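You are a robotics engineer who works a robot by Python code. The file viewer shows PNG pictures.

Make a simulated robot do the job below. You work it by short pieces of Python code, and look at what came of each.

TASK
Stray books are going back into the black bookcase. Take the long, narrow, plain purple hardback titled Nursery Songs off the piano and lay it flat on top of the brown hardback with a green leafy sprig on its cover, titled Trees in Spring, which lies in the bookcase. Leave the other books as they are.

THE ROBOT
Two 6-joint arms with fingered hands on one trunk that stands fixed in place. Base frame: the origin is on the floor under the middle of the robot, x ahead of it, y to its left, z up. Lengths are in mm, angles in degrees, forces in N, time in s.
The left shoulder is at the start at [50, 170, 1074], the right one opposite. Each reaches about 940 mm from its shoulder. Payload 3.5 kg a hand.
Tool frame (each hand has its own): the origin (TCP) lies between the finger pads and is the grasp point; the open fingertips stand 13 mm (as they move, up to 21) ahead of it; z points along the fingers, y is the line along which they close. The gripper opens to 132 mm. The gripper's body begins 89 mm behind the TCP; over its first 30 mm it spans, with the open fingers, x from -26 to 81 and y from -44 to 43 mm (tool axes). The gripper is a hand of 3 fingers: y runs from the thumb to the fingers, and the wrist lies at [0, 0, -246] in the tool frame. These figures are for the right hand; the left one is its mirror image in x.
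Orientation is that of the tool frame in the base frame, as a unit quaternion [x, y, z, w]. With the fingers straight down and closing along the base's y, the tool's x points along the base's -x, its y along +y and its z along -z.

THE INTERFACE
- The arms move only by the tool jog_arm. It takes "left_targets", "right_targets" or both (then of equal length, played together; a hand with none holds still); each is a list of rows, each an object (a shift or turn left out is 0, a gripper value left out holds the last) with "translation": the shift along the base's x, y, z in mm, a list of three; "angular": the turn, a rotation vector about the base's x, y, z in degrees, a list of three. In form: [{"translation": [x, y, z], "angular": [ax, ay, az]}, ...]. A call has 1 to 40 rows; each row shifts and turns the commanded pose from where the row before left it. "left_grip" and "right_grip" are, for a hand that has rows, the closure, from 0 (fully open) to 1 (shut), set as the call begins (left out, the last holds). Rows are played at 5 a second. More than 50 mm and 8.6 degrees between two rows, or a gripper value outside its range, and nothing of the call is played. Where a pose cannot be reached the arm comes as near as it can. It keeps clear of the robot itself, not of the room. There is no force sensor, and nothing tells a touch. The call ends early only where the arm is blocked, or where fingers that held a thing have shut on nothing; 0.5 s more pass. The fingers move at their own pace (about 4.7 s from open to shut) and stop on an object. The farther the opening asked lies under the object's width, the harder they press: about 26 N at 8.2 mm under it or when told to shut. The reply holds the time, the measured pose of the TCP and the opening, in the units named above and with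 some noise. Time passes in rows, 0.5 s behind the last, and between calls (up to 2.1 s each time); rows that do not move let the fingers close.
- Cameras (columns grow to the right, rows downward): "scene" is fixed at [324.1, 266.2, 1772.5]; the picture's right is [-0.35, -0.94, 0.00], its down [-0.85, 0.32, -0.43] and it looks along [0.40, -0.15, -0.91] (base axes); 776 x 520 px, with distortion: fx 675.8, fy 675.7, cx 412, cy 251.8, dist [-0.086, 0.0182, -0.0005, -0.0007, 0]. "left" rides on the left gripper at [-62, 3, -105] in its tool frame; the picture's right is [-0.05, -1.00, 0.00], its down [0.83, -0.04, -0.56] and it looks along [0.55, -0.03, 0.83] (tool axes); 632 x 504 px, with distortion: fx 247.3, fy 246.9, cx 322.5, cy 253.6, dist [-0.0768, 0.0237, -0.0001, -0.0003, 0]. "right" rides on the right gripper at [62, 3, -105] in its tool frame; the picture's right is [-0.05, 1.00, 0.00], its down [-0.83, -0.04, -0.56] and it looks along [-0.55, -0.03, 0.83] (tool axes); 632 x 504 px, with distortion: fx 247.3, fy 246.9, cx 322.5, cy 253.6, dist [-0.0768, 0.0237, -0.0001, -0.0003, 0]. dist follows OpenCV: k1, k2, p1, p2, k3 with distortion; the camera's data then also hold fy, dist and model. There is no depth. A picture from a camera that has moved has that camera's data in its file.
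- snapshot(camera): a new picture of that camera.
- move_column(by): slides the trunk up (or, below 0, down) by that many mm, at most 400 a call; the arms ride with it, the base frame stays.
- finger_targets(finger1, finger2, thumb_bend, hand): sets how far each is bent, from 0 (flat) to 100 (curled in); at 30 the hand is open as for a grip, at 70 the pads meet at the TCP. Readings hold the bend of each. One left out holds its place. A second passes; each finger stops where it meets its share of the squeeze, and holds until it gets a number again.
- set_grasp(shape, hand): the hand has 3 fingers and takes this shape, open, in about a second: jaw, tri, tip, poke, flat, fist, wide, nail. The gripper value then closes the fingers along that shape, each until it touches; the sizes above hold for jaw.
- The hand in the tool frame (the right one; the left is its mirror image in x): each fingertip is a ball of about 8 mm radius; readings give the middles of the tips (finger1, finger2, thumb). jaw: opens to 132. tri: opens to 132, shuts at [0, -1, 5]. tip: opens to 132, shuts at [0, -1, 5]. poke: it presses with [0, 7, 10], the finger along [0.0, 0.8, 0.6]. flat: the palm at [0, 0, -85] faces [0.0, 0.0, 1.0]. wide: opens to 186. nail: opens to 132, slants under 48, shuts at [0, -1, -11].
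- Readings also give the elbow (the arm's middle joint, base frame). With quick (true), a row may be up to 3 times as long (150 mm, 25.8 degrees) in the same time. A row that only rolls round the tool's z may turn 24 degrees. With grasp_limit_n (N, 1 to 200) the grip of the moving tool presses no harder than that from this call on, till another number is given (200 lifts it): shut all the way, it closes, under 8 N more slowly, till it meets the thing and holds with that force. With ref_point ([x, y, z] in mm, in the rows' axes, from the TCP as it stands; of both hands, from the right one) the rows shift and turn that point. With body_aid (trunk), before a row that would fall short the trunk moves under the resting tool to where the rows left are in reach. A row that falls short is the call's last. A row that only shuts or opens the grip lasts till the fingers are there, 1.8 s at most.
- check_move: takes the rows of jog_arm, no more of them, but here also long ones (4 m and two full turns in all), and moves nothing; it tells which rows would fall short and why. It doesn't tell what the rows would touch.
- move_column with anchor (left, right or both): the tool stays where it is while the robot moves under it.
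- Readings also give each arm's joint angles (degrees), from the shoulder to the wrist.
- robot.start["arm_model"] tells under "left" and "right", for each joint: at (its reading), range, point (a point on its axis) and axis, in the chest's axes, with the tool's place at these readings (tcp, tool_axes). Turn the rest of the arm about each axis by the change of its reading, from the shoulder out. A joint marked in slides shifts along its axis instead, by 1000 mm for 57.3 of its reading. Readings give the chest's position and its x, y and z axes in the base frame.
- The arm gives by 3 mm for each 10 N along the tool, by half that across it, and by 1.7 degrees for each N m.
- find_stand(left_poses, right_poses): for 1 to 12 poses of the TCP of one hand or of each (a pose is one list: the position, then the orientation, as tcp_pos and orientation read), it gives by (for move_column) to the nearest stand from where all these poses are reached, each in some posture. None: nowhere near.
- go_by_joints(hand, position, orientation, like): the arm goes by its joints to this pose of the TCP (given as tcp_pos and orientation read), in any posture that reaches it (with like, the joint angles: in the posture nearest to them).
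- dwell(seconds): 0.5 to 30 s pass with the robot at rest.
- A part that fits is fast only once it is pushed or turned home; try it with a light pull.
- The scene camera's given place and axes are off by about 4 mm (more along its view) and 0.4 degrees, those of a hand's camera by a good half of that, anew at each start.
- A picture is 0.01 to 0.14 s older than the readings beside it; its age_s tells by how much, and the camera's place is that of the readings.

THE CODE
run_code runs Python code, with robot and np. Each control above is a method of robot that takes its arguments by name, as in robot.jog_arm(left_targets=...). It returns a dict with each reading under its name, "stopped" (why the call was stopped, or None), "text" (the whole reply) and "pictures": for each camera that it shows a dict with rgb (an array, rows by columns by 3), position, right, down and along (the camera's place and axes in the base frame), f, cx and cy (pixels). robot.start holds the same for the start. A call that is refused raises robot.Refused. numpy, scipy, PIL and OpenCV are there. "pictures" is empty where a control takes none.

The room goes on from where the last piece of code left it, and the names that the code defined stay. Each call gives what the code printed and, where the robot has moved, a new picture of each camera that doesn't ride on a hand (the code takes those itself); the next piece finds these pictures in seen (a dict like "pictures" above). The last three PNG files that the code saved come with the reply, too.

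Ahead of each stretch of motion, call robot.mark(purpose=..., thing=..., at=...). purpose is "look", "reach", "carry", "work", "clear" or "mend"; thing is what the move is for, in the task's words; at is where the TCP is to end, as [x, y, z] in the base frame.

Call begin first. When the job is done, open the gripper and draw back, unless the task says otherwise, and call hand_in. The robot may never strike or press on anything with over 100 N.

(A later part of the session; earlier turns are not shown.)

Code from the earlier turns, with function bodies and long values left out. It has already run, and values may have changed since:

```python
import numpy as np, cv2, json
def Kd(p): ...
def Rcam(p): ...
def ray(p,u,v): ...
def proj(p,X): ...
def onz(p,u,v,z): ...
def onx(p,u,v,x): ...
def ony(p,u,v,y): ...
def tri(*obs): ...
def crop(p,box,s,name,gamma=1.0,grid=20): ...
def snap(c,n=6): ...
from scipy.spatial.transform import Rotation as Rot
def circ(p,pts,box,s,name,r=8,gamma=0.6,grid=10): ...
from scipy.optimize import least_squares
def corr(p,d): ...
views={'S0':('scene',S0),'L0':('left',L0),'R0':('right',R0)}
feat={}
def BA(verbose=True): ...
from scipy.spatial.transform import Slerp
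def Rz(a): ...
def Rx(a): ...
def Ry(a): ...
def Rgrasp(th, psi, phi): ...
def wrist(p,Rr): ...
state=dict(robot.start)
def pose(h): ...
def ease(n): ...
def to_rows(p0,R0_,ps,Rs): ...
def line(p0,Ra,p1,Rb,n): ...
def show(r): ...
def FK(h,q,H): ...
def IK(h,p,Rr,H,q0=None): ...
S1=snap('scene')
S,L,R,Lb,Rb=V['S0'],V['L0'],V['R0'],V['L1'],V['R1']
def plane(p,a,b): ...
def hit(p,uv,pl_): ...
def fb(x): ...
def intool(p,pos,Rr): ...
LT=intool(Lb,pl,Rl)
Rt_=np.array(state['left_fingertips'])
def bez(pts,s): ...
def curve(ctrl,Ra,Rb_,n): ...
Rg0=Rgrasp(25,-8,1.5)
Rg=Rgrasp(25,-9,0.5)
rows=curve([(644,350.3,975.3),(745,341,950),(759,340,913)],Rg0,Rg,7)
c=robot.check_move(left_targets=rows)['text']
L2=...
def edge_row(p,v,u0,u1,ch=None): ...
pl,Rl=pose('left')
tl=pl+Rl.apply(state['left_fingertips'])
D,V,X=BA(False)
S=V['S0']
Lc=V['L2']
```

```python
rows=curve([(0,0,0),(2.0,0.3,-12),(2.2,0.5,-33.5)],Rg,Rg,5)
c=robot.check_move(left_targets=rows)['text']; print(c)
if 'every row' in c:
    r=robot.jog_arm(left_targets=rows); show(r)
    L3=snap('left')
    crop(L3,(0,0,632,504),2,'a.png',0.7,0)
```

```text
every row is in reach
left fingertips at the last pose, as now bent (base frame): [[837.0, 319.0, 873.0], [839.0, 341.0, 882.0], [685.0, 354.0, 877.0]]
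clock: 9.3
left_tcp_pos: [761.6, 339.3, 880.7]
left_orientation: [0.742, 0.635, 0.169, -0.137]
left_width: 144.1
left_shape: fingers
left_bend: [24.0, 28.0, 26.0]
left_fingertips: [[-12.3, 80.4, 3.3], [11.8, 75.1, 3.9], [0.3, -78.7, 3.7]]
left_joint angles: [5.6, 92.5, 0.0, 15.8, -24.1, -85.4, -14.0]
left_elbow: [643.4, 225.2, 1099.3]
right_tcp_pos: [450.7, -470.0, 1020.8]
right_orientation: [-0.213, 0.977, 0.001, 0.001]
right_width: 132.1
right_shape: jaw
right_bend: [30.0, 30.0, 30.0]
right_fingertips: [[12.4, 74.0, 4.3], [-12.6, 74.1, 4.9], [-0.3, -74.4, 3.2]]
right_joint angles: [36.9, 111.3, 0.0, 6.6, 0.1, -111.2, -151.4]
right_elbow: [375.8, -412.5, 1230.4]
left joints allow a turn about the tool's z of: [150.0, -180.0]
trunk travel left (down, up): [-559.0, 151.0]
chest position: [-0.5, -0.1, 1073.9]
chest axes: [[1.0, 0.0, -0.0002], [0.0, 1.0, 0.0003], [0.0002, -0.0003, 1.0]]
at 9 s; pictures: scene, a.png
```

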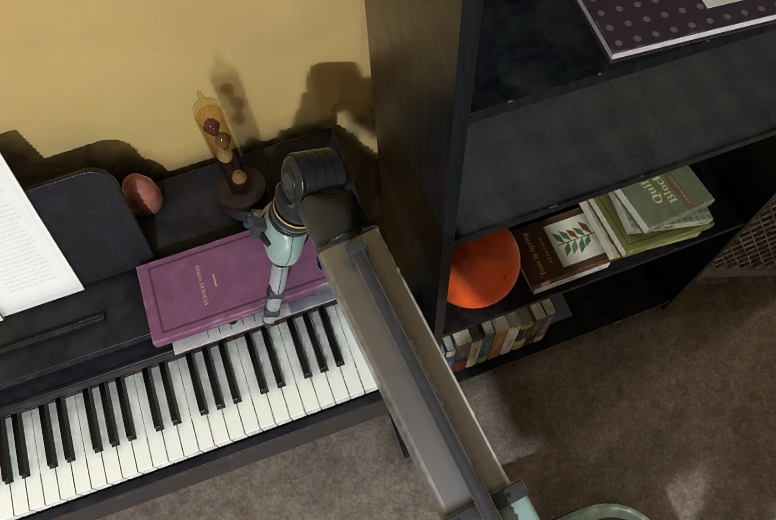

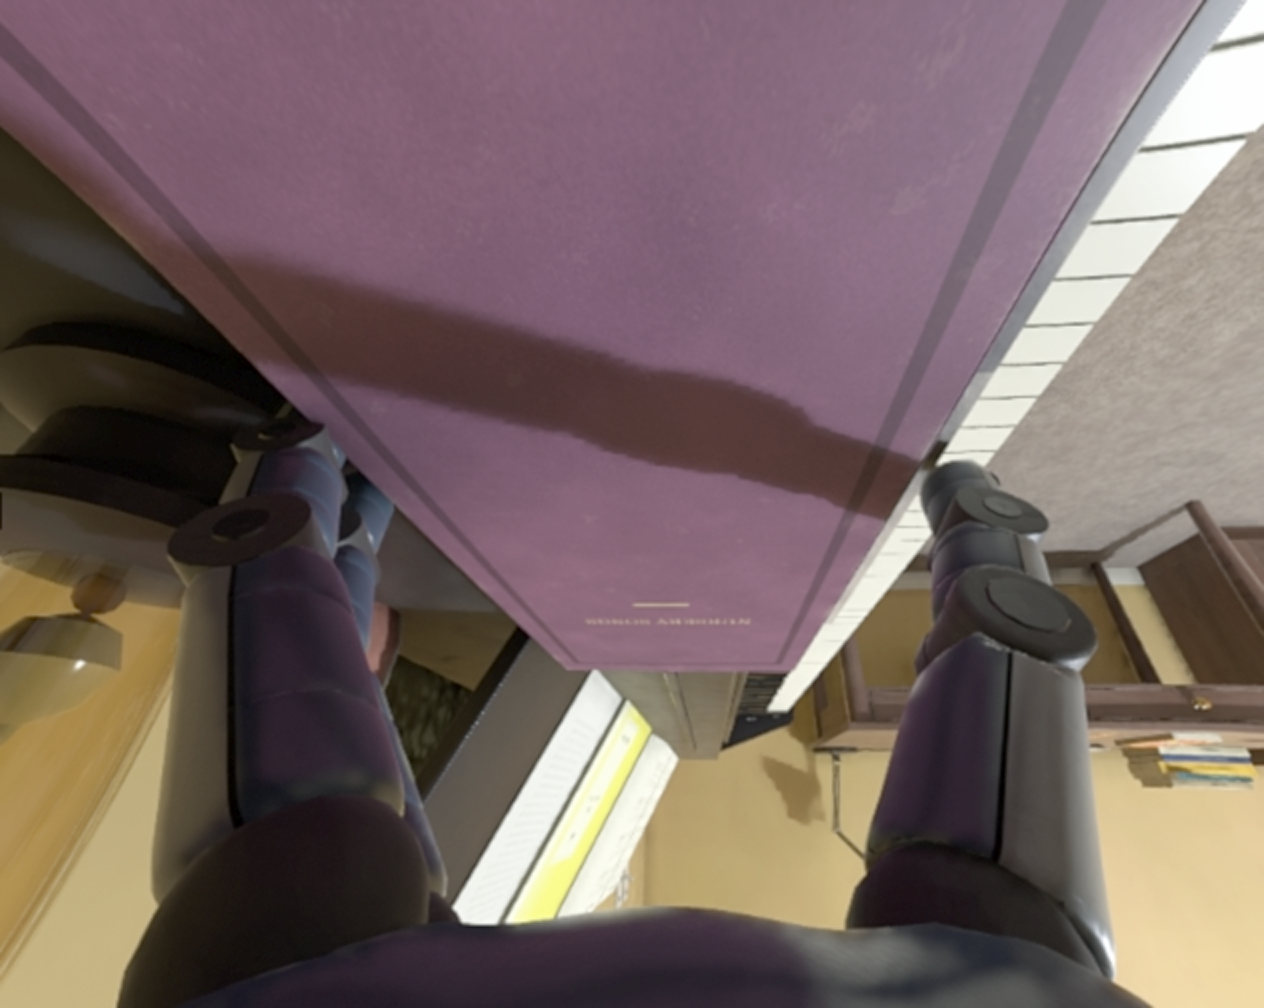

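```python
S3=snap('scene')
def shift(a,b,box):
    x0,y0,x1,y1=box
    A=cv2.cvtColor(a['rgb'][y0:y1,x0:x1],cv2.COLOR_RGB2GRAY).astype(np.float32);B=cv2.cvtColor(b['rgb'][y0:y1,x0:x1],cv2.COLOR_RGB2GRAY).astype(np.float32)
    try:
        cc,W=cv2.findTransformECC(A,B,np.eye(2,3,dtype=np.float32),cv2.MOTION_TRANSLATION); return round(cc,3),W[:,2].round(2)
    except Exception as e: return None
print('thermo top',shift(S1,S3,(195,110,235,165)),'title',shift(S1,S3,(185,255,225,310)),'grey',shift(S1,S3,(165,338,200,358)))
pl,Rl=pose('left'); tl=pl+Rl.apply(state['left_fingertips']); print(tl.round(1))
crop(L3,(0,140,220,330),5,'a.png',0.4,20); crop(L2,(0,100,220,330),5,'b.png',0.4,20)
Ld=corr(L3,D['left'])
print(onz(Ld,0,63,885),onz(Ld,283,335,885))
```

```text
thermo top (1.0, array([-0.03,  0.02], dtype=float32)) title (0.972, array([0.03, 0.14], dtype=float32)) grey (0.999, array([0.01, 0.06], dtype=float32))
[[839.6 317.  873.4]
 [837.7 339.7 883. ]
 [684.2 353.5 876.6]]
[825.43877636 255.63183901 885.        ] [825.45631615 515.49880418 885.        ]
at 9 s; pictures: a.png, b.png
```

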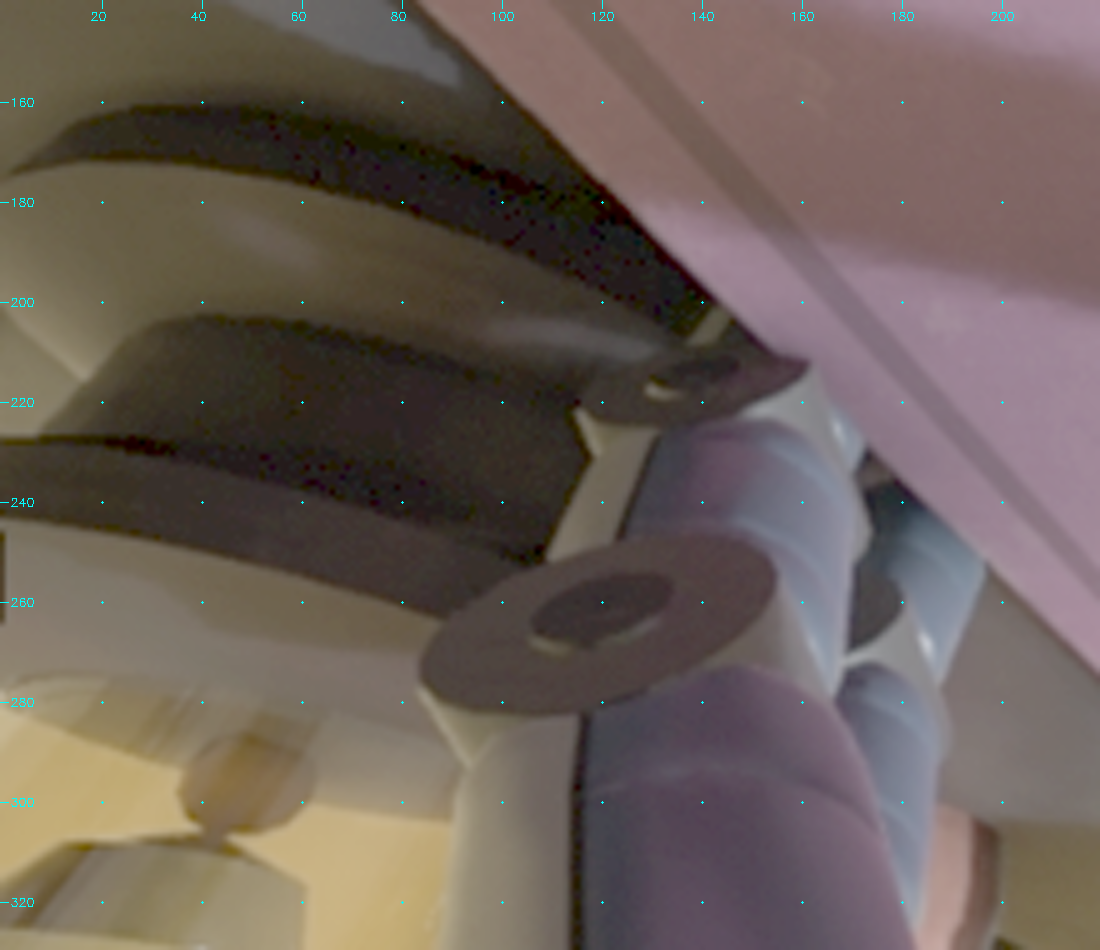

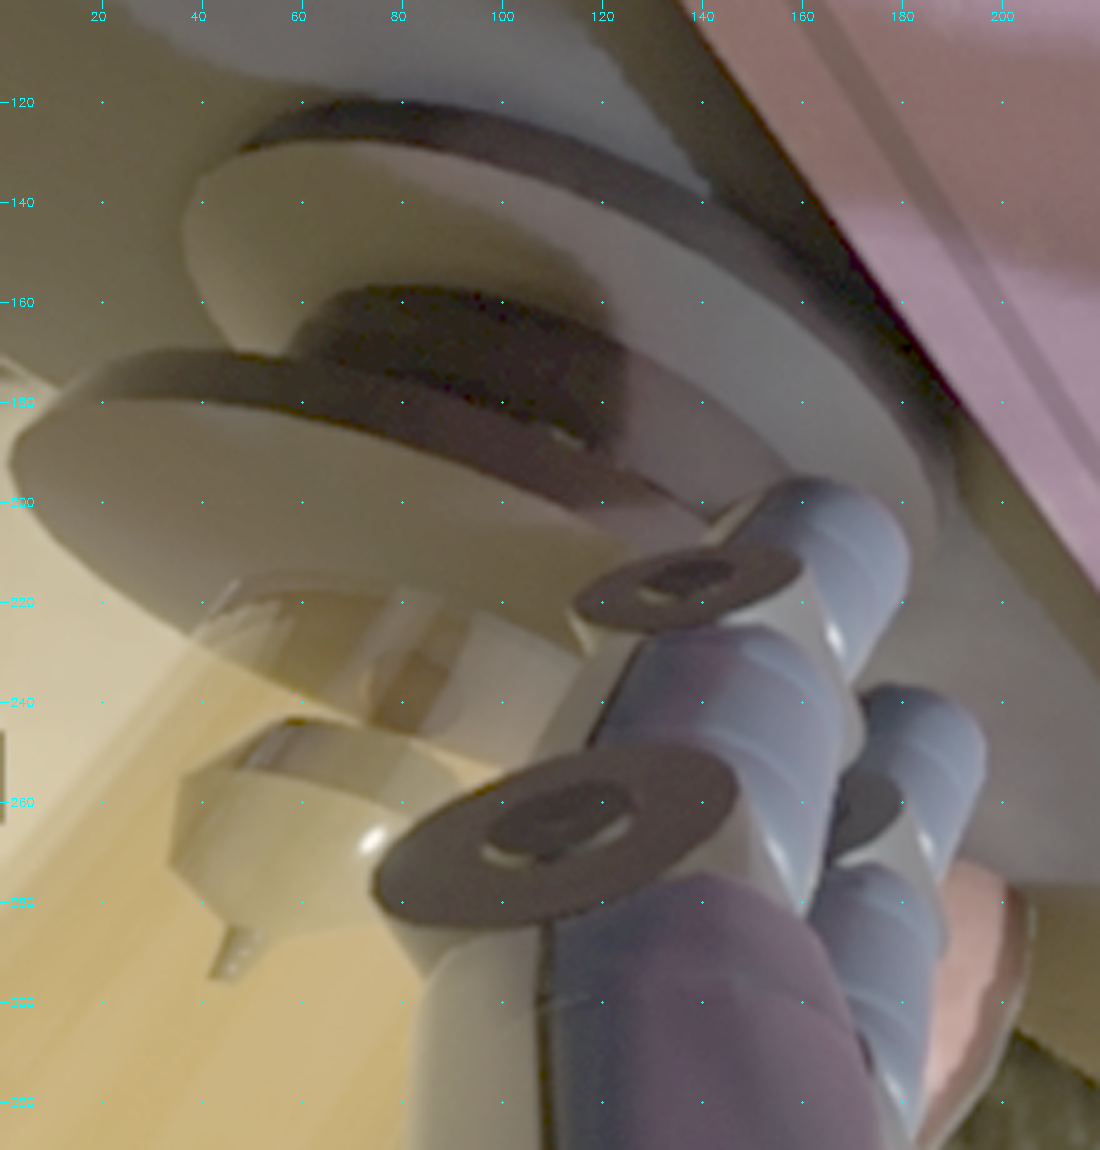

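```python
r=robot.jog_arm(left_targets=[{'translation':[0,0,1.5]}]+[{'translation':[0,0,0]}]*4,left_grip=1.0); show(r)
L4=snap('left'); S4=snap('scene')
crop(L4,(0,0,632,504),2,'a.png',0.6,0)
pl,Rl=pose('left'); tl=pl+Rl.apply(state['left_fingertips']); print(tl.round(1))
print('thermo top',shift(S1,S4,(195,110,235,165)),'title',shift(S1,S4,(185,255,225,310)),'grey',shift(S1,S4,(165,338,200,358)))
```

```text
clock: 10.4
left_tcp_pos: [759.5, 338.3, 882.7]
left_orientation: [0.741, 0.636, 0.168, -0.138]
left_width: 124.6
left_shape: jaw
left_bend: [31.0, 34.0, 32.0]
left_fingertips: [[-11.9, 72.8, 6.3], [12.0, 66.9, 5.3], [-0.6, -69.4, 4.7]]
left_joint angles: [5.5, 92.6, 0.0, 15.8, -24.2, -85.8, -13.9]
left_elbow: [644.0, 227.2, 1100.3]
right_tcp_pos: [450.8, -470.0, 1020.7]
right_orientation: [-0.213, 0.977, 0.001, 0.001]
right_width: 132.1
right_shape: jaw
right_bend: [30.0, 30.0, 30.0]
right_fingertips: [[12.4, 74.0, 4.3], [-12.6, 74.1, 4.9], [-0.3, -74.4, 3.2]]
right_joint angles: [36.8, 111.3, 0.0, 6.6, 0.1, -111.2, -151.4]
right_elbow: [375.8, -412.5, 1230.4]
left joints allow a turn about the tool's z of: [150.0, -180.0]
trunk travel left (down, up): [-559.0, 151.0]
chest position: [-0.5, -1.0, 1073.1]
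chest axes: [[1.0, 0.0, -0.0003], [0.0, 1.0, 0.0003], [0.0003, -0.0003, 1.0]]
[[830.3 319.1 872.6]
 [827.6 341.  883.6]
 [691.2 350.4 877.6]]
thermo top (0.999, array([-0.  ,  0.02], dtype=float32)) title (0.979, array([0.13, 1.46], dtype=float32)) grey (0.993, array([-0.07,  0.27], dtype=float32))
at 10 s; pictures: scene, a.png
```

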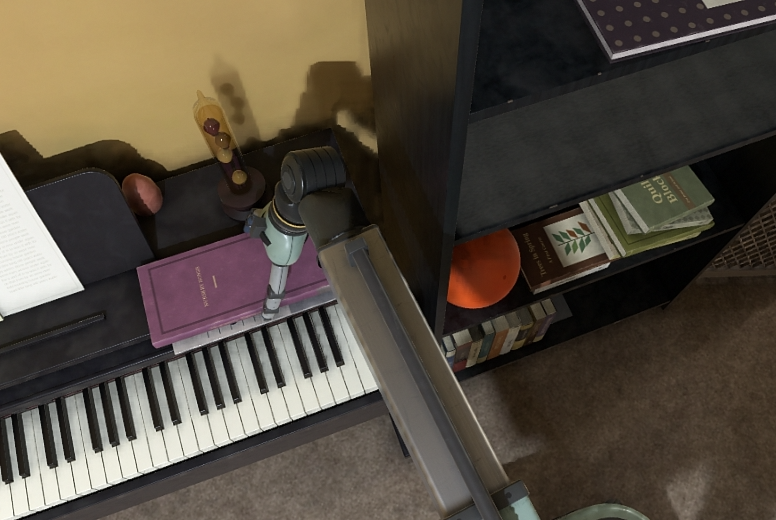

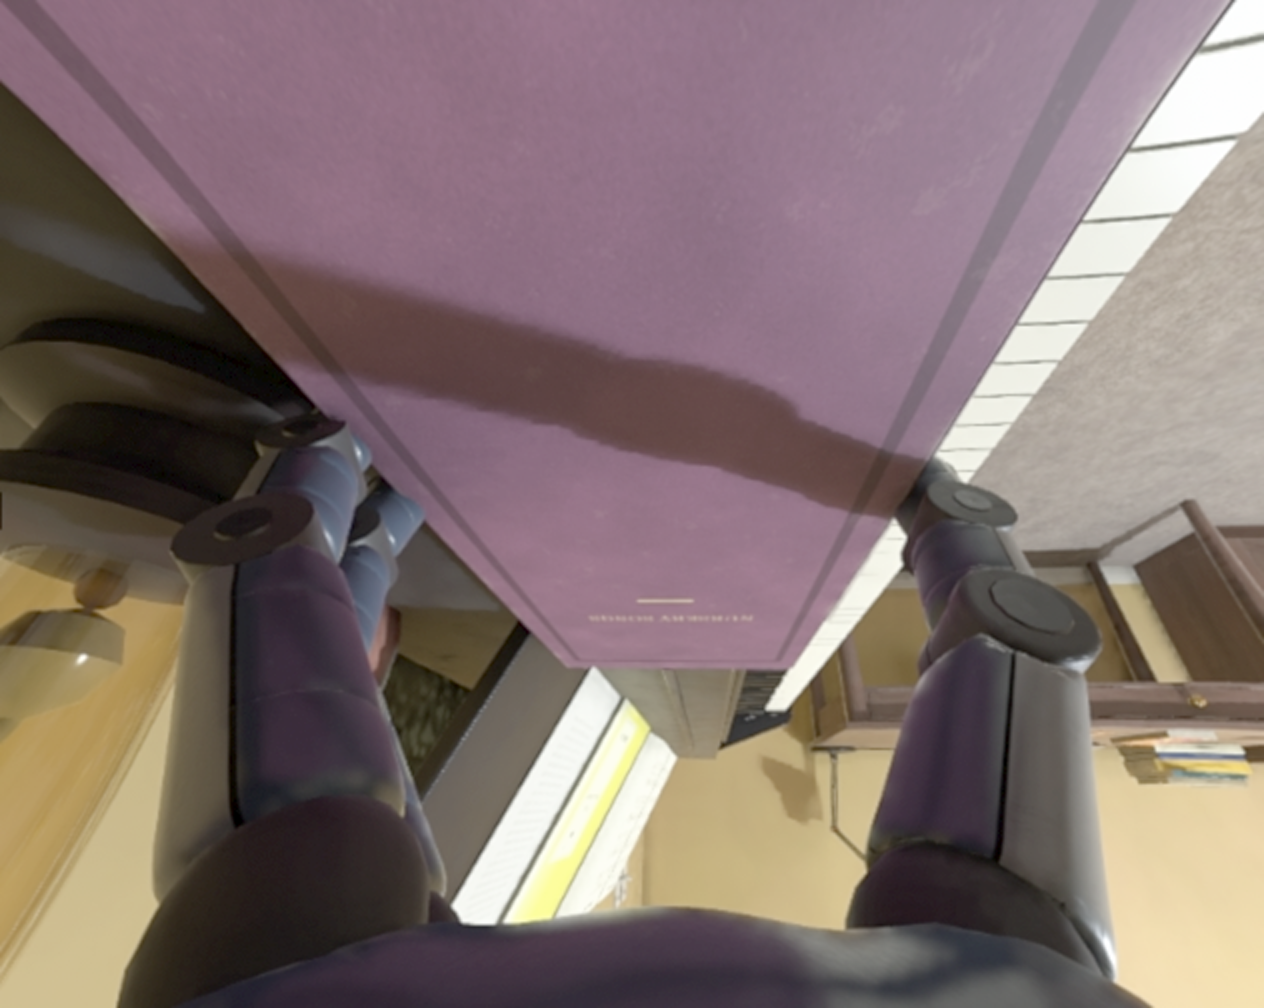

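```python
robot.mark(purpose='carry',thing='purple hardback Nursery Songs',at=[730,-186,597])
rows=curve([(0,0,0),(-0.5,0,15),(-5,0,30)],Rg,Rg,6)
c=robot.check_move(left_targets=rows)['text']; print(c)
if 'every row' in c:
    r=robot.jog_arm(left_targets=rows); show(r)
    L5=snap('left'); S5=snap('scene'); R5=snap('right')
    crop(L5,(0,0,632,504),2,'a.png',0.6,0); crop(S5,(120,180,390,370),5,'b.png',0.6,20)
```

```text
every row is in reach
left fingertips at the last pose, as now bent (base frame): [[826.0, 321.0, 902.0], [825.0, 343.0, 912.0], [689.0, 353.0, 907.0]]
clock: 12.0
left_tcp_pos: [757.3, 340.8, 910.8]
left_orientation: [0.743, 0.633, 0.168, -0.139]
left_width: 123.9
left_shape: jaw
left_bend: [31.0, 34.0, 33.0]
left_fingertips: [[-11.9, 72.8, 6.3], [12.0, 66.9, 5.3], [-0.2, -70.2, 4.9]]
left_joint angles: [5.6, 95.0, 0.0, 15.7, -24.2, -88.1, -15.3]
left_elbow: [639.1, 226.6, 1126.0]
right_tcp_pos: [450.0, -470.2, 1021.8]
right_orientation: [-0.213, 0.977, 0.0, 0.0]
right_width: 132.1
right_shape: jaw
right_bend: [30.0, 30.0, 30.0]
right_fingertips: [[12.4, 74.0, 4.3], [-12.6, 74.1, 4.9], [-0.3, -74.4, 3.2]]
right_joint angles: [36.9, 111.3, 0.0, 6.6, 0.1, -111.2, -151.4]
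right_elbow: [375.8, -412.5, 1230.4]
left joints allow a turn about the tool's z of: [150.0, -180.0]
trunk travel left (down, up): [-559.0, 151.0]
chest position: [-0.2, -0.7, 1073.0]
chest axes: [[1.0, 0.0, -0.0006], [0.0, 1.0, 0.0001], [0.0006, -0.0001, 1.0]]
at 12 s; pictures: scene, a.png, b.png
```

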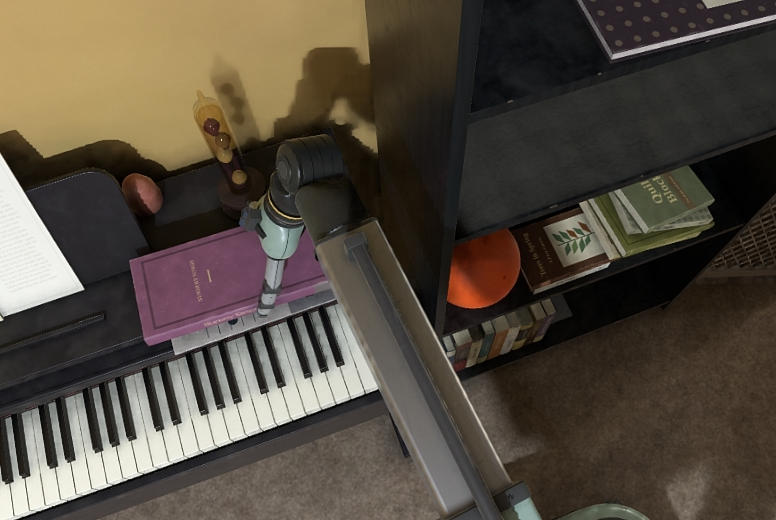

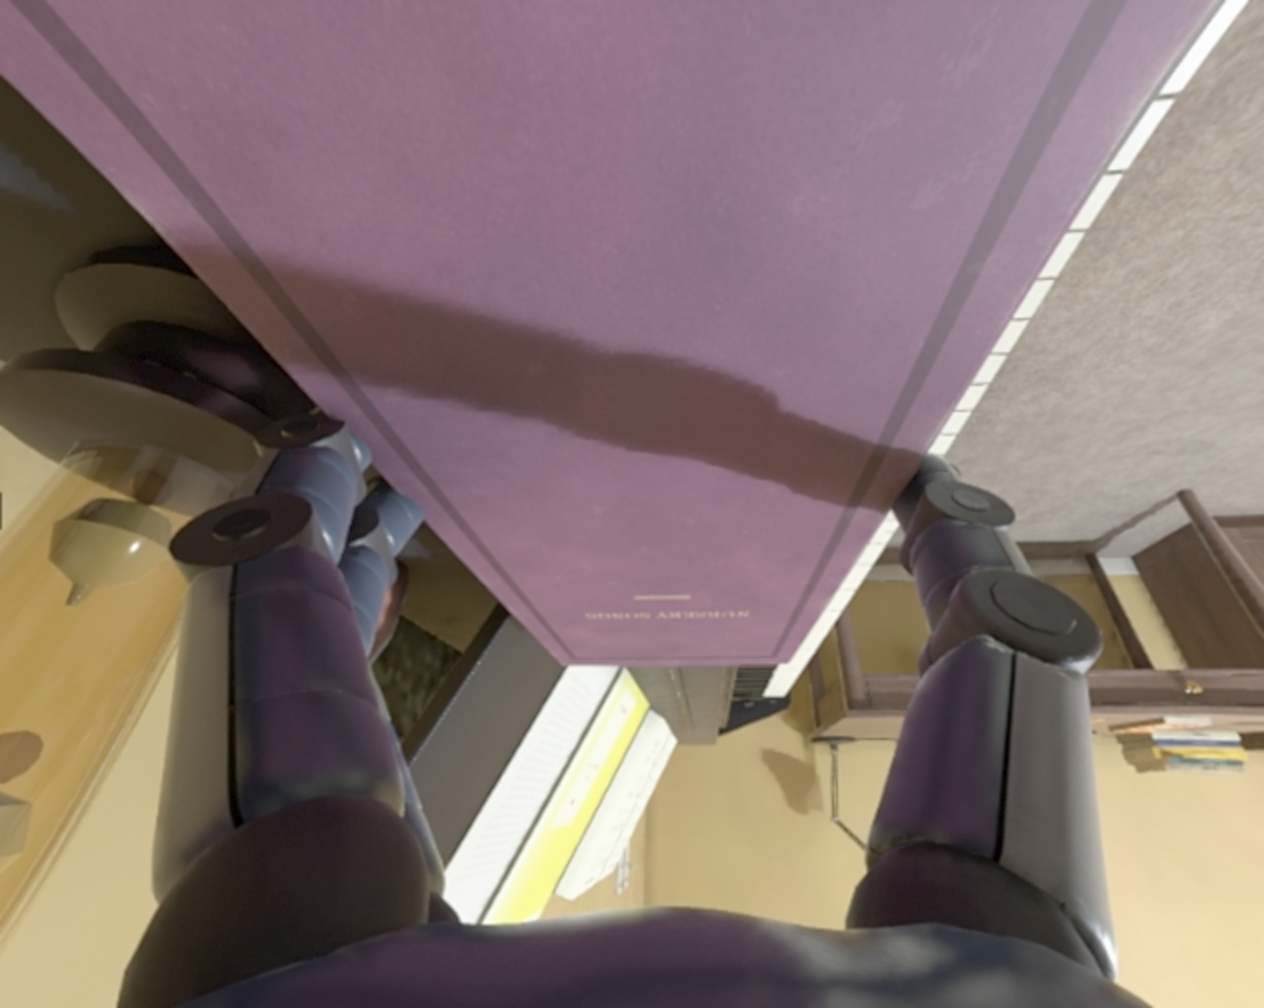

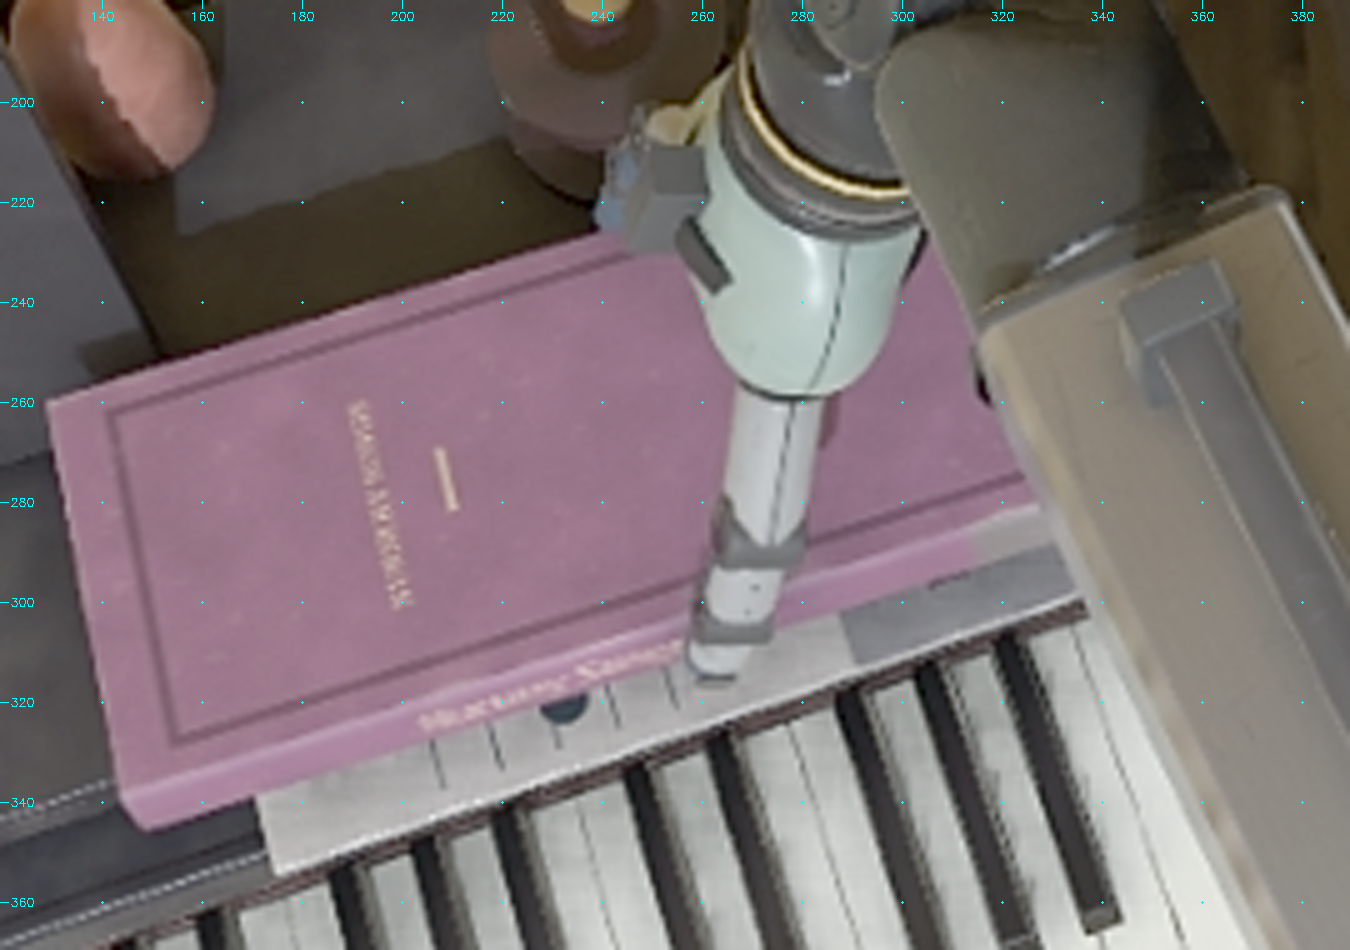

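```python
crop(S5,(120,245,280,365),9,'a.png',0.7,10)
crop(L5,(265,280,415,345),9,'b.png',0.8,10)
crop(R5,(540,340,632,470),9,'c.png',1.0,10)
```

```text
at 12 s; pictures: a.png, b.png, c.png
```

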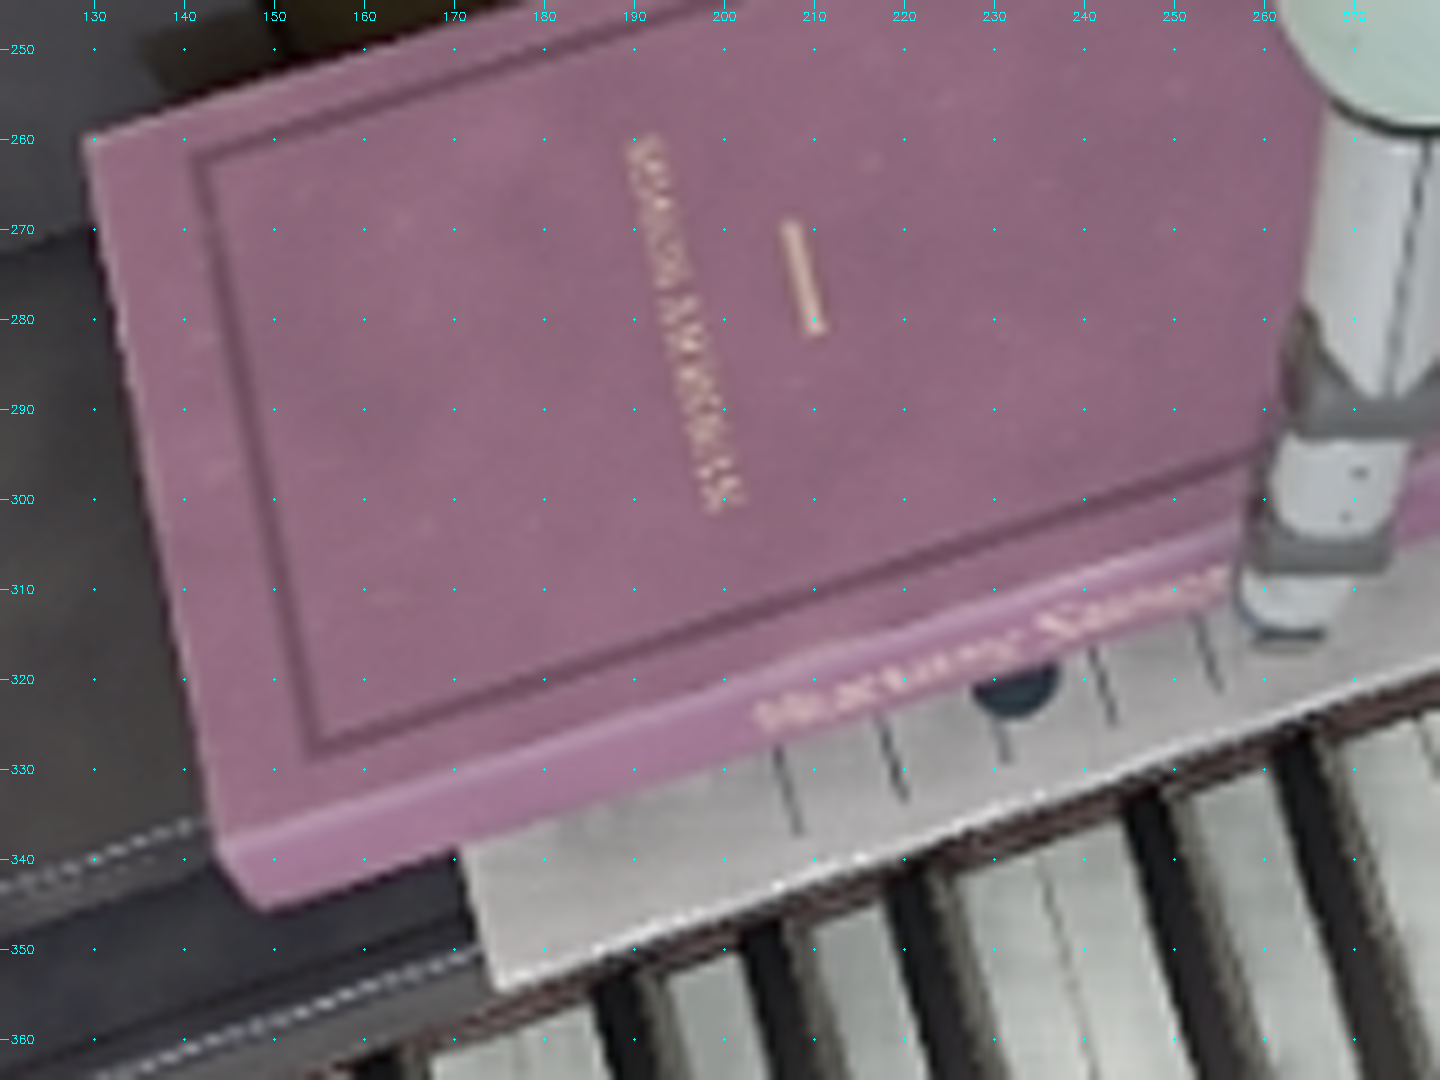

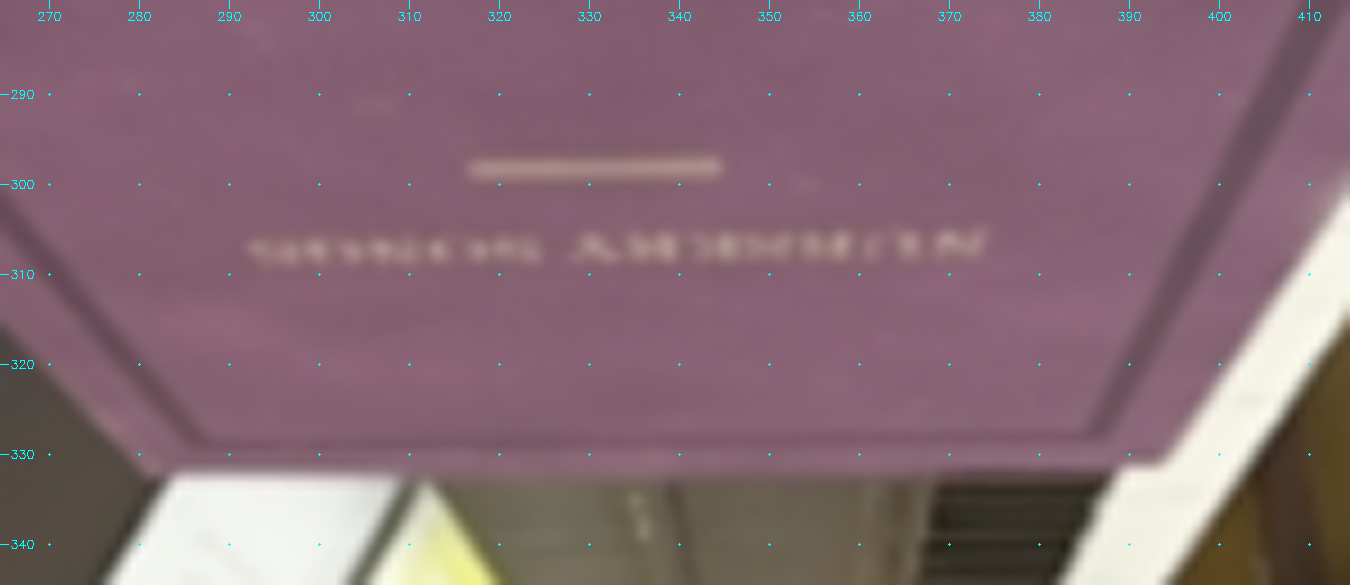

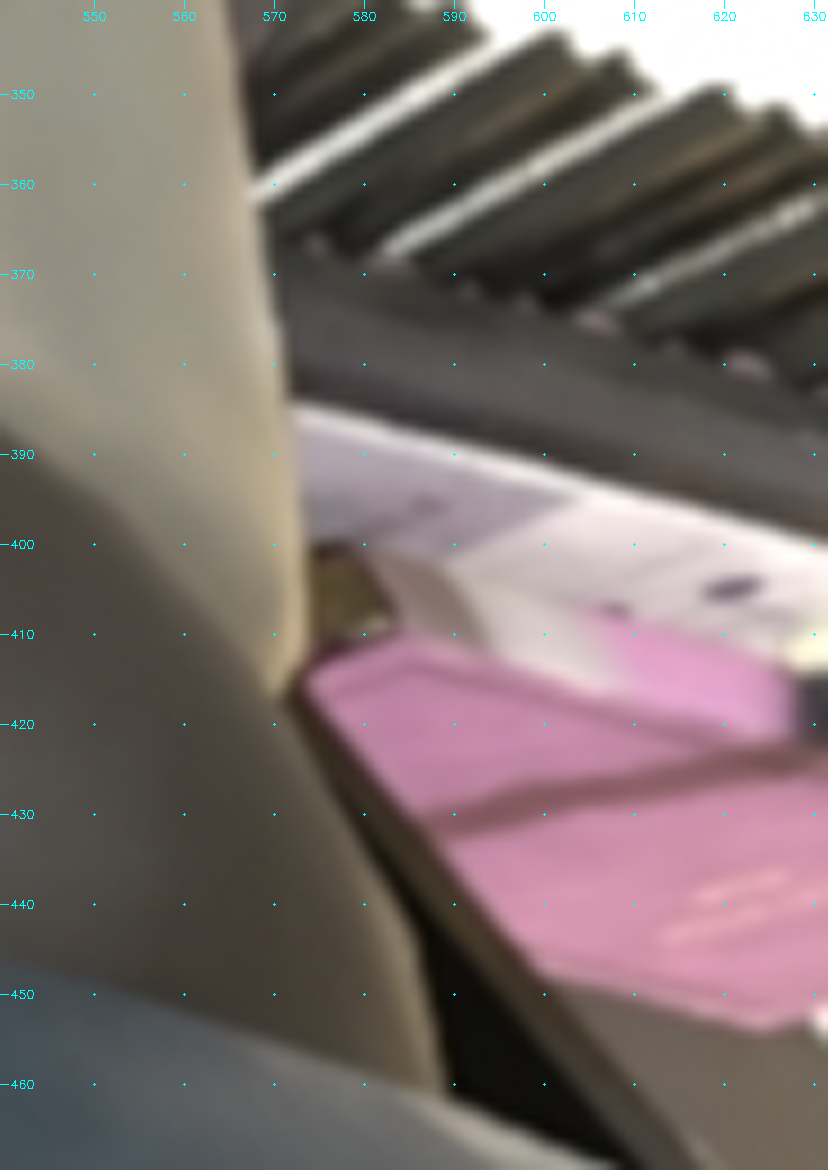

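```python
C0=np.array([762,356.3,885.])
M={'bar1':(773.8,408.5),'bar2':(753.5,408.7),'fFL':(712.3,496.1),'fBL':(815.7,496),'cBL':(824.6,513),'cBR':(824.7,199.6),'cFR':(703,199.8),'cFL':(703.3,513)}
M={k:np.array([v[0],v[1],885.])-C0 for k,v in M.items()}
def fitbook(pts,edges,x0):
    def f(x):
        Rk=Rot.from_rotvec(np.radians(x[3:]))*x0[1]; r=[]
        for p,k,uv in pts: r+=list(proj(p,x[:3]+Rk.apply(M[k]))[0]-uv)
        for p,xe,uv in edges:
            o,w=ray(p,*uv); o=Rk.inv().apply(o-x[:3]); w=Rk.inv().apply(w); q=o-w*o[2]/w[2]; r.append((q[0]-xe)*1.5)
        return r
    s=least_squares(f,np.r_[x0[0],0,0,0],loss='soft_l1'); print('res',np.round(s.fun,1))
    return s.x[:3],Rot.from_rotvec(np.radians(s.x[3:]))*x0[1]
Le=corr(L5,D['left']); Re=corr(R5,D['right'])
pts=[(S,'bar1',(207.2,269)),(S,'bar2',(210.3,281.7)),(S,'fFL',(154.4,328.3)),(S,'fBL',(141.3,262.5)),(S,'cBL',(128.4,260)),
 (Le,'bar1',(316.7,298.4)),(Le,'bar2',(344.7,298)),(Le,'fFL',(386,328)),(Le,'fBL',(287,329)),(Le,'cBL',(281,332.5)),(Re,'cBR',(573,415.3)),(Re,'cFR',(584,410)),(Re,'cBL',(624.5,454))]
ed=[(Le,62.6,(edge_row(L5,v,a-12,a+12),v)) for v,a in [(60,24),(100,66),(150,111),(190,148)]]+[(Le,-59.7,(edge_row(L5,v,a-5,a+4),v)) for v,a in [(20,594),(100,547),(180,494),(300,414)]]
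print([e[2] for e in ed])
cb,Rbk=fitbook(pts,ed,(C0+[-5,0,28],Rot.identity()))
print(cb.round(1),np.degrees(Rbk.as_rotvec()).round(2))
pl,Rl=pose('left')
for t in (18,22,26,30,34): print(t,proj(Re,cb+Rbk.apply(M['cFR']+[0,0,-t])).round(1),proj(Re,cb+Rbk.apply([-59,-20,-t])).round(1),proj(S,cb+Rbk.apply(M['cFL']+[0,0,-t])).round(1))
print('tips in book',Rbk.inv().apply(pl+Rl.apply(state['left_fingertips'])-cb).round(1))
```

```text
[(23.791971294881332, 60), (63.50022086540437, 100), (110.5833566126686, 150), (147.40343942363322, 190), (596.0561043067912, 20), (543.1649489466413, 100), (492.11261942770454, 180), (414.81038211442154, 300)]
res [  0.3   0.1   0.2   0.3  -0.2   0.2  -0.3  -0.7  -0.2  -0.   -0.   -0.3
   0.2  -0.2   0.3  -0.1  -1.2  -0.3   0.3   0.  -38.   18.8   1.5   1.4
   1.3   1.2   0.1   0.1   0.1   0.1   0.2  -0.4  -0.2  -0. ]
[755.4 357.3 914. ] [-0.06 -0.64 -1.48]
18 [[577.2 401.9]] [[620.3 413.9]] [[148.  342.3]]
22 [[575.5 399.8]] [[618.1 411.8]] [[149.  343.1]]
26 [[573.8 397.8]] [[616.  409.7]] [[150.  343.9]]
30 [[572.1 395.9]] [[614.  407.6]] [[151.  344.7]]
34 [[570.5 393.9]] [[612.  405.6]] [[152.  345.5]]
tips in book [[ 73.3 -34.3 -14.3]
 [ 70.4 -12.5  -3.2]
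 [-67.   -5.1  -7.4]]
at 12 s; pictures: none, as the robot has not moved
```

```python
# book in tool frame
bt=Rl.inv().apply(cb-pl); Rbt=Rl.inv()*Rbk
def tool_for(c,Rk):
    Rr=Rk*Rbt.inv(); return np.array(c)-Rr.apply(bt),Rr
outline=np.array([(x,y,z) for x in np.linspace(-63,63,5) for y in np.linspace(-157,157,33) for z in (0,-22)])
handpts=np.array([(0,-76,4),(12,75,4),(-12,75,4),(-81,0,-89),(-81,0,-119),(28,44,-89),(28,-44,-89),(0,0,-246)])
boxes={'side':((672,81,0),(960,103,1900)),'shelf':((672,-600,930),(960,81,956)),'piano':((548,165,0),(975,1500,867)),'stand':((828,490,860),(950,1200,1150)),'thermo':((850,292,860),(932,374,1150)),'right':((380,-560,1000),(520,-385,1350))}
def dbox(Pn,b): return np.linalg.norm(np.maximum(0,np.maximum(np.array(b[0])-Pn,Pn-np.array(b[1]))),axis=1).min()
def swing(ctrl,yc,n):
    sl=Slerp([0,1],Rot.concatenate([Rbk,Rz(-90)])); ps=[];Rs=[];info=[]
    for s in ease(n):
        c=bez(ctrl,s); Rk=sl(float(np.clip(bez([[a] for a in yc],s)[0],0,1))); p,Rr=tool_for(c,Rk); ps.append(p);Rs.append(Rr)
        Pn=np.r_[c+Rk.apply(outline),p+Rr.apply(handpts)]
        info.append([*c,Rk.as_euler('zyx',degrees=True)[0],np.linalg.norm(wrist(p,Rr)-[50,170,1074])]+[dbox(Pn,b) for b in boxes.values()])
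    return ps,Rs,np.array(info)
np.set_printoptions(suppress=True,linewidth=150)
ps,Rs,info=swing([cb,(570,325,930),(455,10,915),(530,-183,880)],[0,0.03,0.4,1],26)
print(list(boxes)); print(info.round(0))
rows=to_rows(pl,Rl,ps,Rs)
print(max(np.linalg.norm(r['translation']) for r in rows),max(np.linalg.norm(r['angular']) for r in rows))
print(robot.check_move(left_targets=rows)['text'])
```

```text
['side', 'shelf', 'piano', 'stand', 'thermo', 'right']
[[ 752.  357.  914.   -2.  692.   95.  118.   24.    8.   20.  615.]
 [ 743.  355.  915.   -2.  682.   93.  116.   25.   17.   29.  611.]
 [ 728.  350.  916.   -2.  666.   88.  111.   26.   31.   45.  603.]
 [ 707.  342.  918.   -3.  643.   79.  101.   28.   50.   66.  591.]
 [ 684.  329.  919.   -4.  617.   65.   88.   29.   70.   89.  575.]
 [ 662.  314.  920.   -6.  591.   48.   71.   30.   91.  112.  559.]
 [ 641.  296.  920.   -8.  566.   29.   52.   31.  113.  133.  540.]
 [ 622.  276.  920.  -10.  542.   17.   35.   31.  136.  144.  518.]
 [ 604.  254.  920.  -13.  519.   37.   43.   31.  161.  151.  491.]
 [ 587.  229.  920.  -16.  499.   53.   60.   30.  187.  160.  461.]
 [ 571.  203.  919.  -19.  480.   59.   73.   29.  215.  167.  431.]
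 [ 557.  176.  918.  -23.  464.   56.   72.   28.  246.  173.  402.]
 [ 545.  147.  916.  -27.  451.   63.   68.   27.  279.  181.  373.]
 [ 534.  118.  914.  -31.  442.   62.   75.   25.  313.  194.  347.]
 [ 525.   87.  912.  -36.  435.   47.   62.   23.  347.  215.  320.]
 [ 518.   56.  910.  -41.  432.   24.   43.   21.  374.  241.  295.]
 [ 512.   25.  907.  -46.  432.    3.   24.   18.  397.  271.  272.]
 [ 509.   -6.  904.  -51.  434.   25.   25.   28.  421.  296.  251.]
 [ 507.  -37.  901.  -57.  440.   47.   29.   65.  449.  311.  232.]
 [ 507.  -68.  897.  -63.  448.   58.   32.  106.  479.  328.  216.]
 [ 510.  -98.  893.  -69.  457.   75.   36.  149.  512.  350.  203.]
 [ 514. -128.  889.  -76.  469.  112.   41.  194.  548.  377.  193.]
 [ 520. -152.  885.  -82.  480.  149.   45.  233.  581.  404.  185.]
 [ 525. -170.  882.  -86.  490.  178.   48.  262.  606.  425.  171.]
 [ 529. -180.  881.  -89.  495.  195.   49.  273.  621.  439.  163.]
 [ 530. -183.  880.  -90.  497.  201.   50.  276.  626.  443.  160.]]
31.62024610158896 6.594536648032973
every row is in reach
left fingertips at the last pose, as now bent (base frame): [[494.0, -256.0, 867.0], [517.0, -254.0, 877.0], [524.0, -117.0, 874.0]]
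at 12 s; pictures: scene
```

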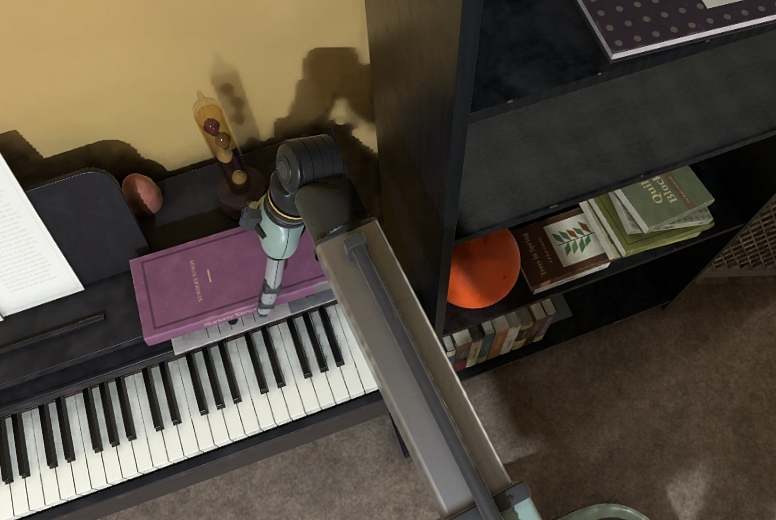

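```python
from scipy.optimize import minimize
def mk(x): return [cb,(x[0],x[1],x[2]),(x[3],x[4],x[5]),(520,-183,880)],[0,x[6]/300,x[7]/300,1]
def cost(x):
    ctrl,yc=mk(x); _,_,I=swing(ctrl,yc,30)
    ln=np.linalg.norm(np.diff(I[:,:3],axis=0),axis=1).sum()
    return 0.3*ln+(np.maximum(0,42-I[:,5:7])**2).sum()+(np.maximum(0,434-I[:,4])**2).sum()+(np.maximum(0,28-I[4:,7])**2).sum()+min(0,x[6])**2+min(0,x[7]-x[6])**2
o=minimize(cost,[540,340,960,470,-20,950,0,60],method='Powell',options={'maxfev':700,'xtol':1,'ftol':1e-3}); print(o.x.round(0),o.fun)
ctrl,yc=mk(o.x); ps,Rs,info=swing(ctrl,yc,30); print(info.round(0))
rows=to_rows(pl,Rl,ps,Rs)
print(max(np.linalg.norm(r['translation']) for r in rows),max(np.linalg.norm(r['angular']) for r in rows))
print(robot.check_move(left_targets=rows)['text'])
```

```text
[ 443.  352. 1017.  468. -111.  874.   10.   26.] 207.64288422058135
[[ 751.  357.  915.   -2.  691.   96.  118.   26.   10.   21.  615.]
 [ 738.  357.  920.   -2.  678.   95.  117.   30.   23.   34.  611.]
 [ 717.  354.  926.   -2.  657.   92.  114.   36.   43.   55.  603.]
 [ 689.  348.  934.   -2.  629.   86.  108.   44.   69.   83.  591.]
 [ 660.  339.  941.   -3.  600.   76.   98.   51.   97.  112.  577.]
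 [ 634.  326.  946.   -3.  573.   62.   84.   56.  122.  138.  562.]
 [ 611.  310.  949.   -4.  548.   47.   68.   59.  146.  162.  545.]
 [ 589.  291.  951.   -5.  525.   42.   58.   62.  169.  185.  525.]
 [ 571.  270.  952.   -6.  505.   54.   60.   62.  192.  205.  503.]
 [ 554.  247.  951.   -7.  488.   71.   74.   62.  214.  215.  477.]
 [ 540.  223.  949.   -8.  473.   85.   88.   60.  237.  225.  450.]
 [ 527.  197.  946.  -10.  462.   89.  100.   57.  259.  233.  422.]
 [ 517.  169.  943.  -12.  453.   89.   97.   54.  282.  239.  393.]
 [ 508.  141.  938.  -14.  448.   91.   95.   49.  306.  243.  364.]
 [ 501.  112.  933.  -17.  446.  100.  100.   45.  330.  248.  336.]
 [ 496.   83.  928.  -19.  446.   96.  104.   39.  356.  256.  308.]
 [ 492.   54.  923.  -23.  449.   84.   93.   34.  383.  266.  281.]
 [ 490.   26.  917.  -26.  453.   66.   77.   28.  411.  280.  256.]
 [ 489.   -3.  911.  -30.  459.   49.   57.   28.  440.  297.  233.]
 [ 489.  -30.  905.  -35.  466.   45.   48.   40.  464.  317.  212.]
 [ 490.  -56.  900.  -40.  473.   66.   44.   61.  480.  341.  195.]
 [ 492.  -81.  895.  -45.  479.   85.   42.   91.  495.  360.  182.]
 [ 495. -104.  890.  -51.  485.   97.   42.  122.  512.  368.  173.]
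 [ 499. -125.  886.  -58.  489.  101.   44.  153.  530.  376.  168.]
 [ 504. -144.  883.  -65.  492.  114.   46.  185.  551.  388.  166.]
 [ 509. -160.  881.  -73.  492.  138.   49.  218.  575.  404.  168.]
 [ 513. -171.  880.  -80.  492.  164.   50.  247.  597.  421.  166.]
 [ 517. -178.  880.  -85.  491.  184.   50.  268.  614.  435.  162.]
 [ 519. -182.  880.  -89.  490.  197.   50.  277.  625.  444.  161.]
 [ 520. -183.  880.  -90.  490.  201.   50.  277.  628.  447.  160.]]
31.39007666030749 7.715935517576732
every row is in reach
left fingertips at the last pose, as now bent (base frame): [[485.0, -256.0, 867.0], [507.0, -254.0, 877.0], [514.0, -117.0, 874.0]]
at 12 s; pictures: scene
```

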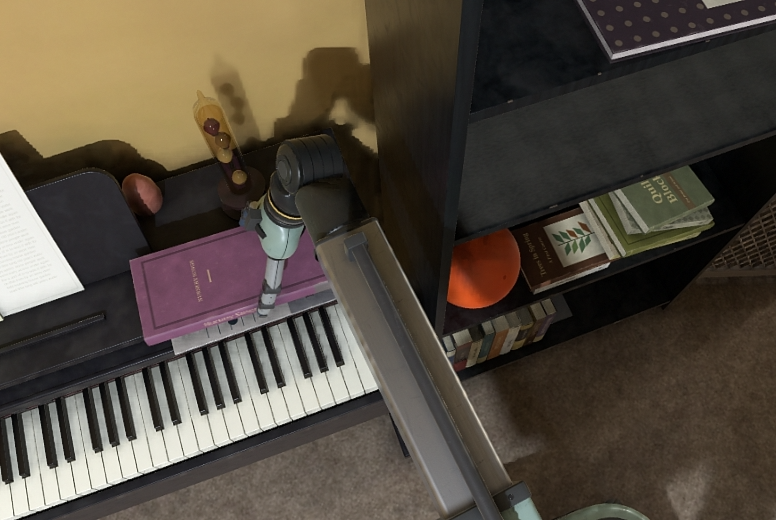

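```python
r=robot.jog_arm(left_targets=rows); show(r)
L6=snap('left'); S6=snap('scene'); R6=snap('right')
crop(L6,(0,0,632,504),2,'a.png',0.6,0); crop(R6,(0,0,632,504),2,'b.png',0.7,0)
```

```text
clock: 13.7
left_tcp_pos: [643.9, 313.7, 942.4]
left_orientation: [0.752, 0.623, 0.168, -0.133]
left_width: 88.9
left_shape: jaw
left_bend: [39.0, 47.0, 45.0]
left_fingertips: [[-12.1, 59.0, 6.1], [11.8, 45.2, 5.7], [0.6, -57.2, 5.5]]
left_joint angles: [4.3, 99.1, 0.0, 9.3, -23.8, -91.5, -17.2]
left_elbow: [526.2, 208.8, 1149.4]
right_tcp_pos: [449.5, -470.3, 1021.7]
right_orientation: [-0.213, 0.977, 0.001, 0.001]
right_width: 132.1
right_shape: jaw
right_bend: [30.0, 30.0, 30.0]
right_fingertips: [[12.4, 74.0, 4.3], [-12.6, 74.1, 4.9], [-0.3, -74.4, 3.2]]
right_joint angles: [36.8, 111.3, 0.0, 6.6, 0.0, -111.2, -151.4]
right_elbow: [375.8, -412.5, 1230.4]
left joints allow a turn about the tool's z of: [150.0, -190.0]
trunk travel left (down, up): [-559.0, 151.0]
chest position: [-0.7, -0.9, 1073.1]
chest axes: [[1.0, 0.0, -0.0001], [0.0, 1.0, 0.0003], [0.0001, -0.0003, 1.0]]
stopped in row 6 (left hand): the held thing left the tool; the commanded pose is now the measured one
at 15 s; pictures: scene, a.png, b.png
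```

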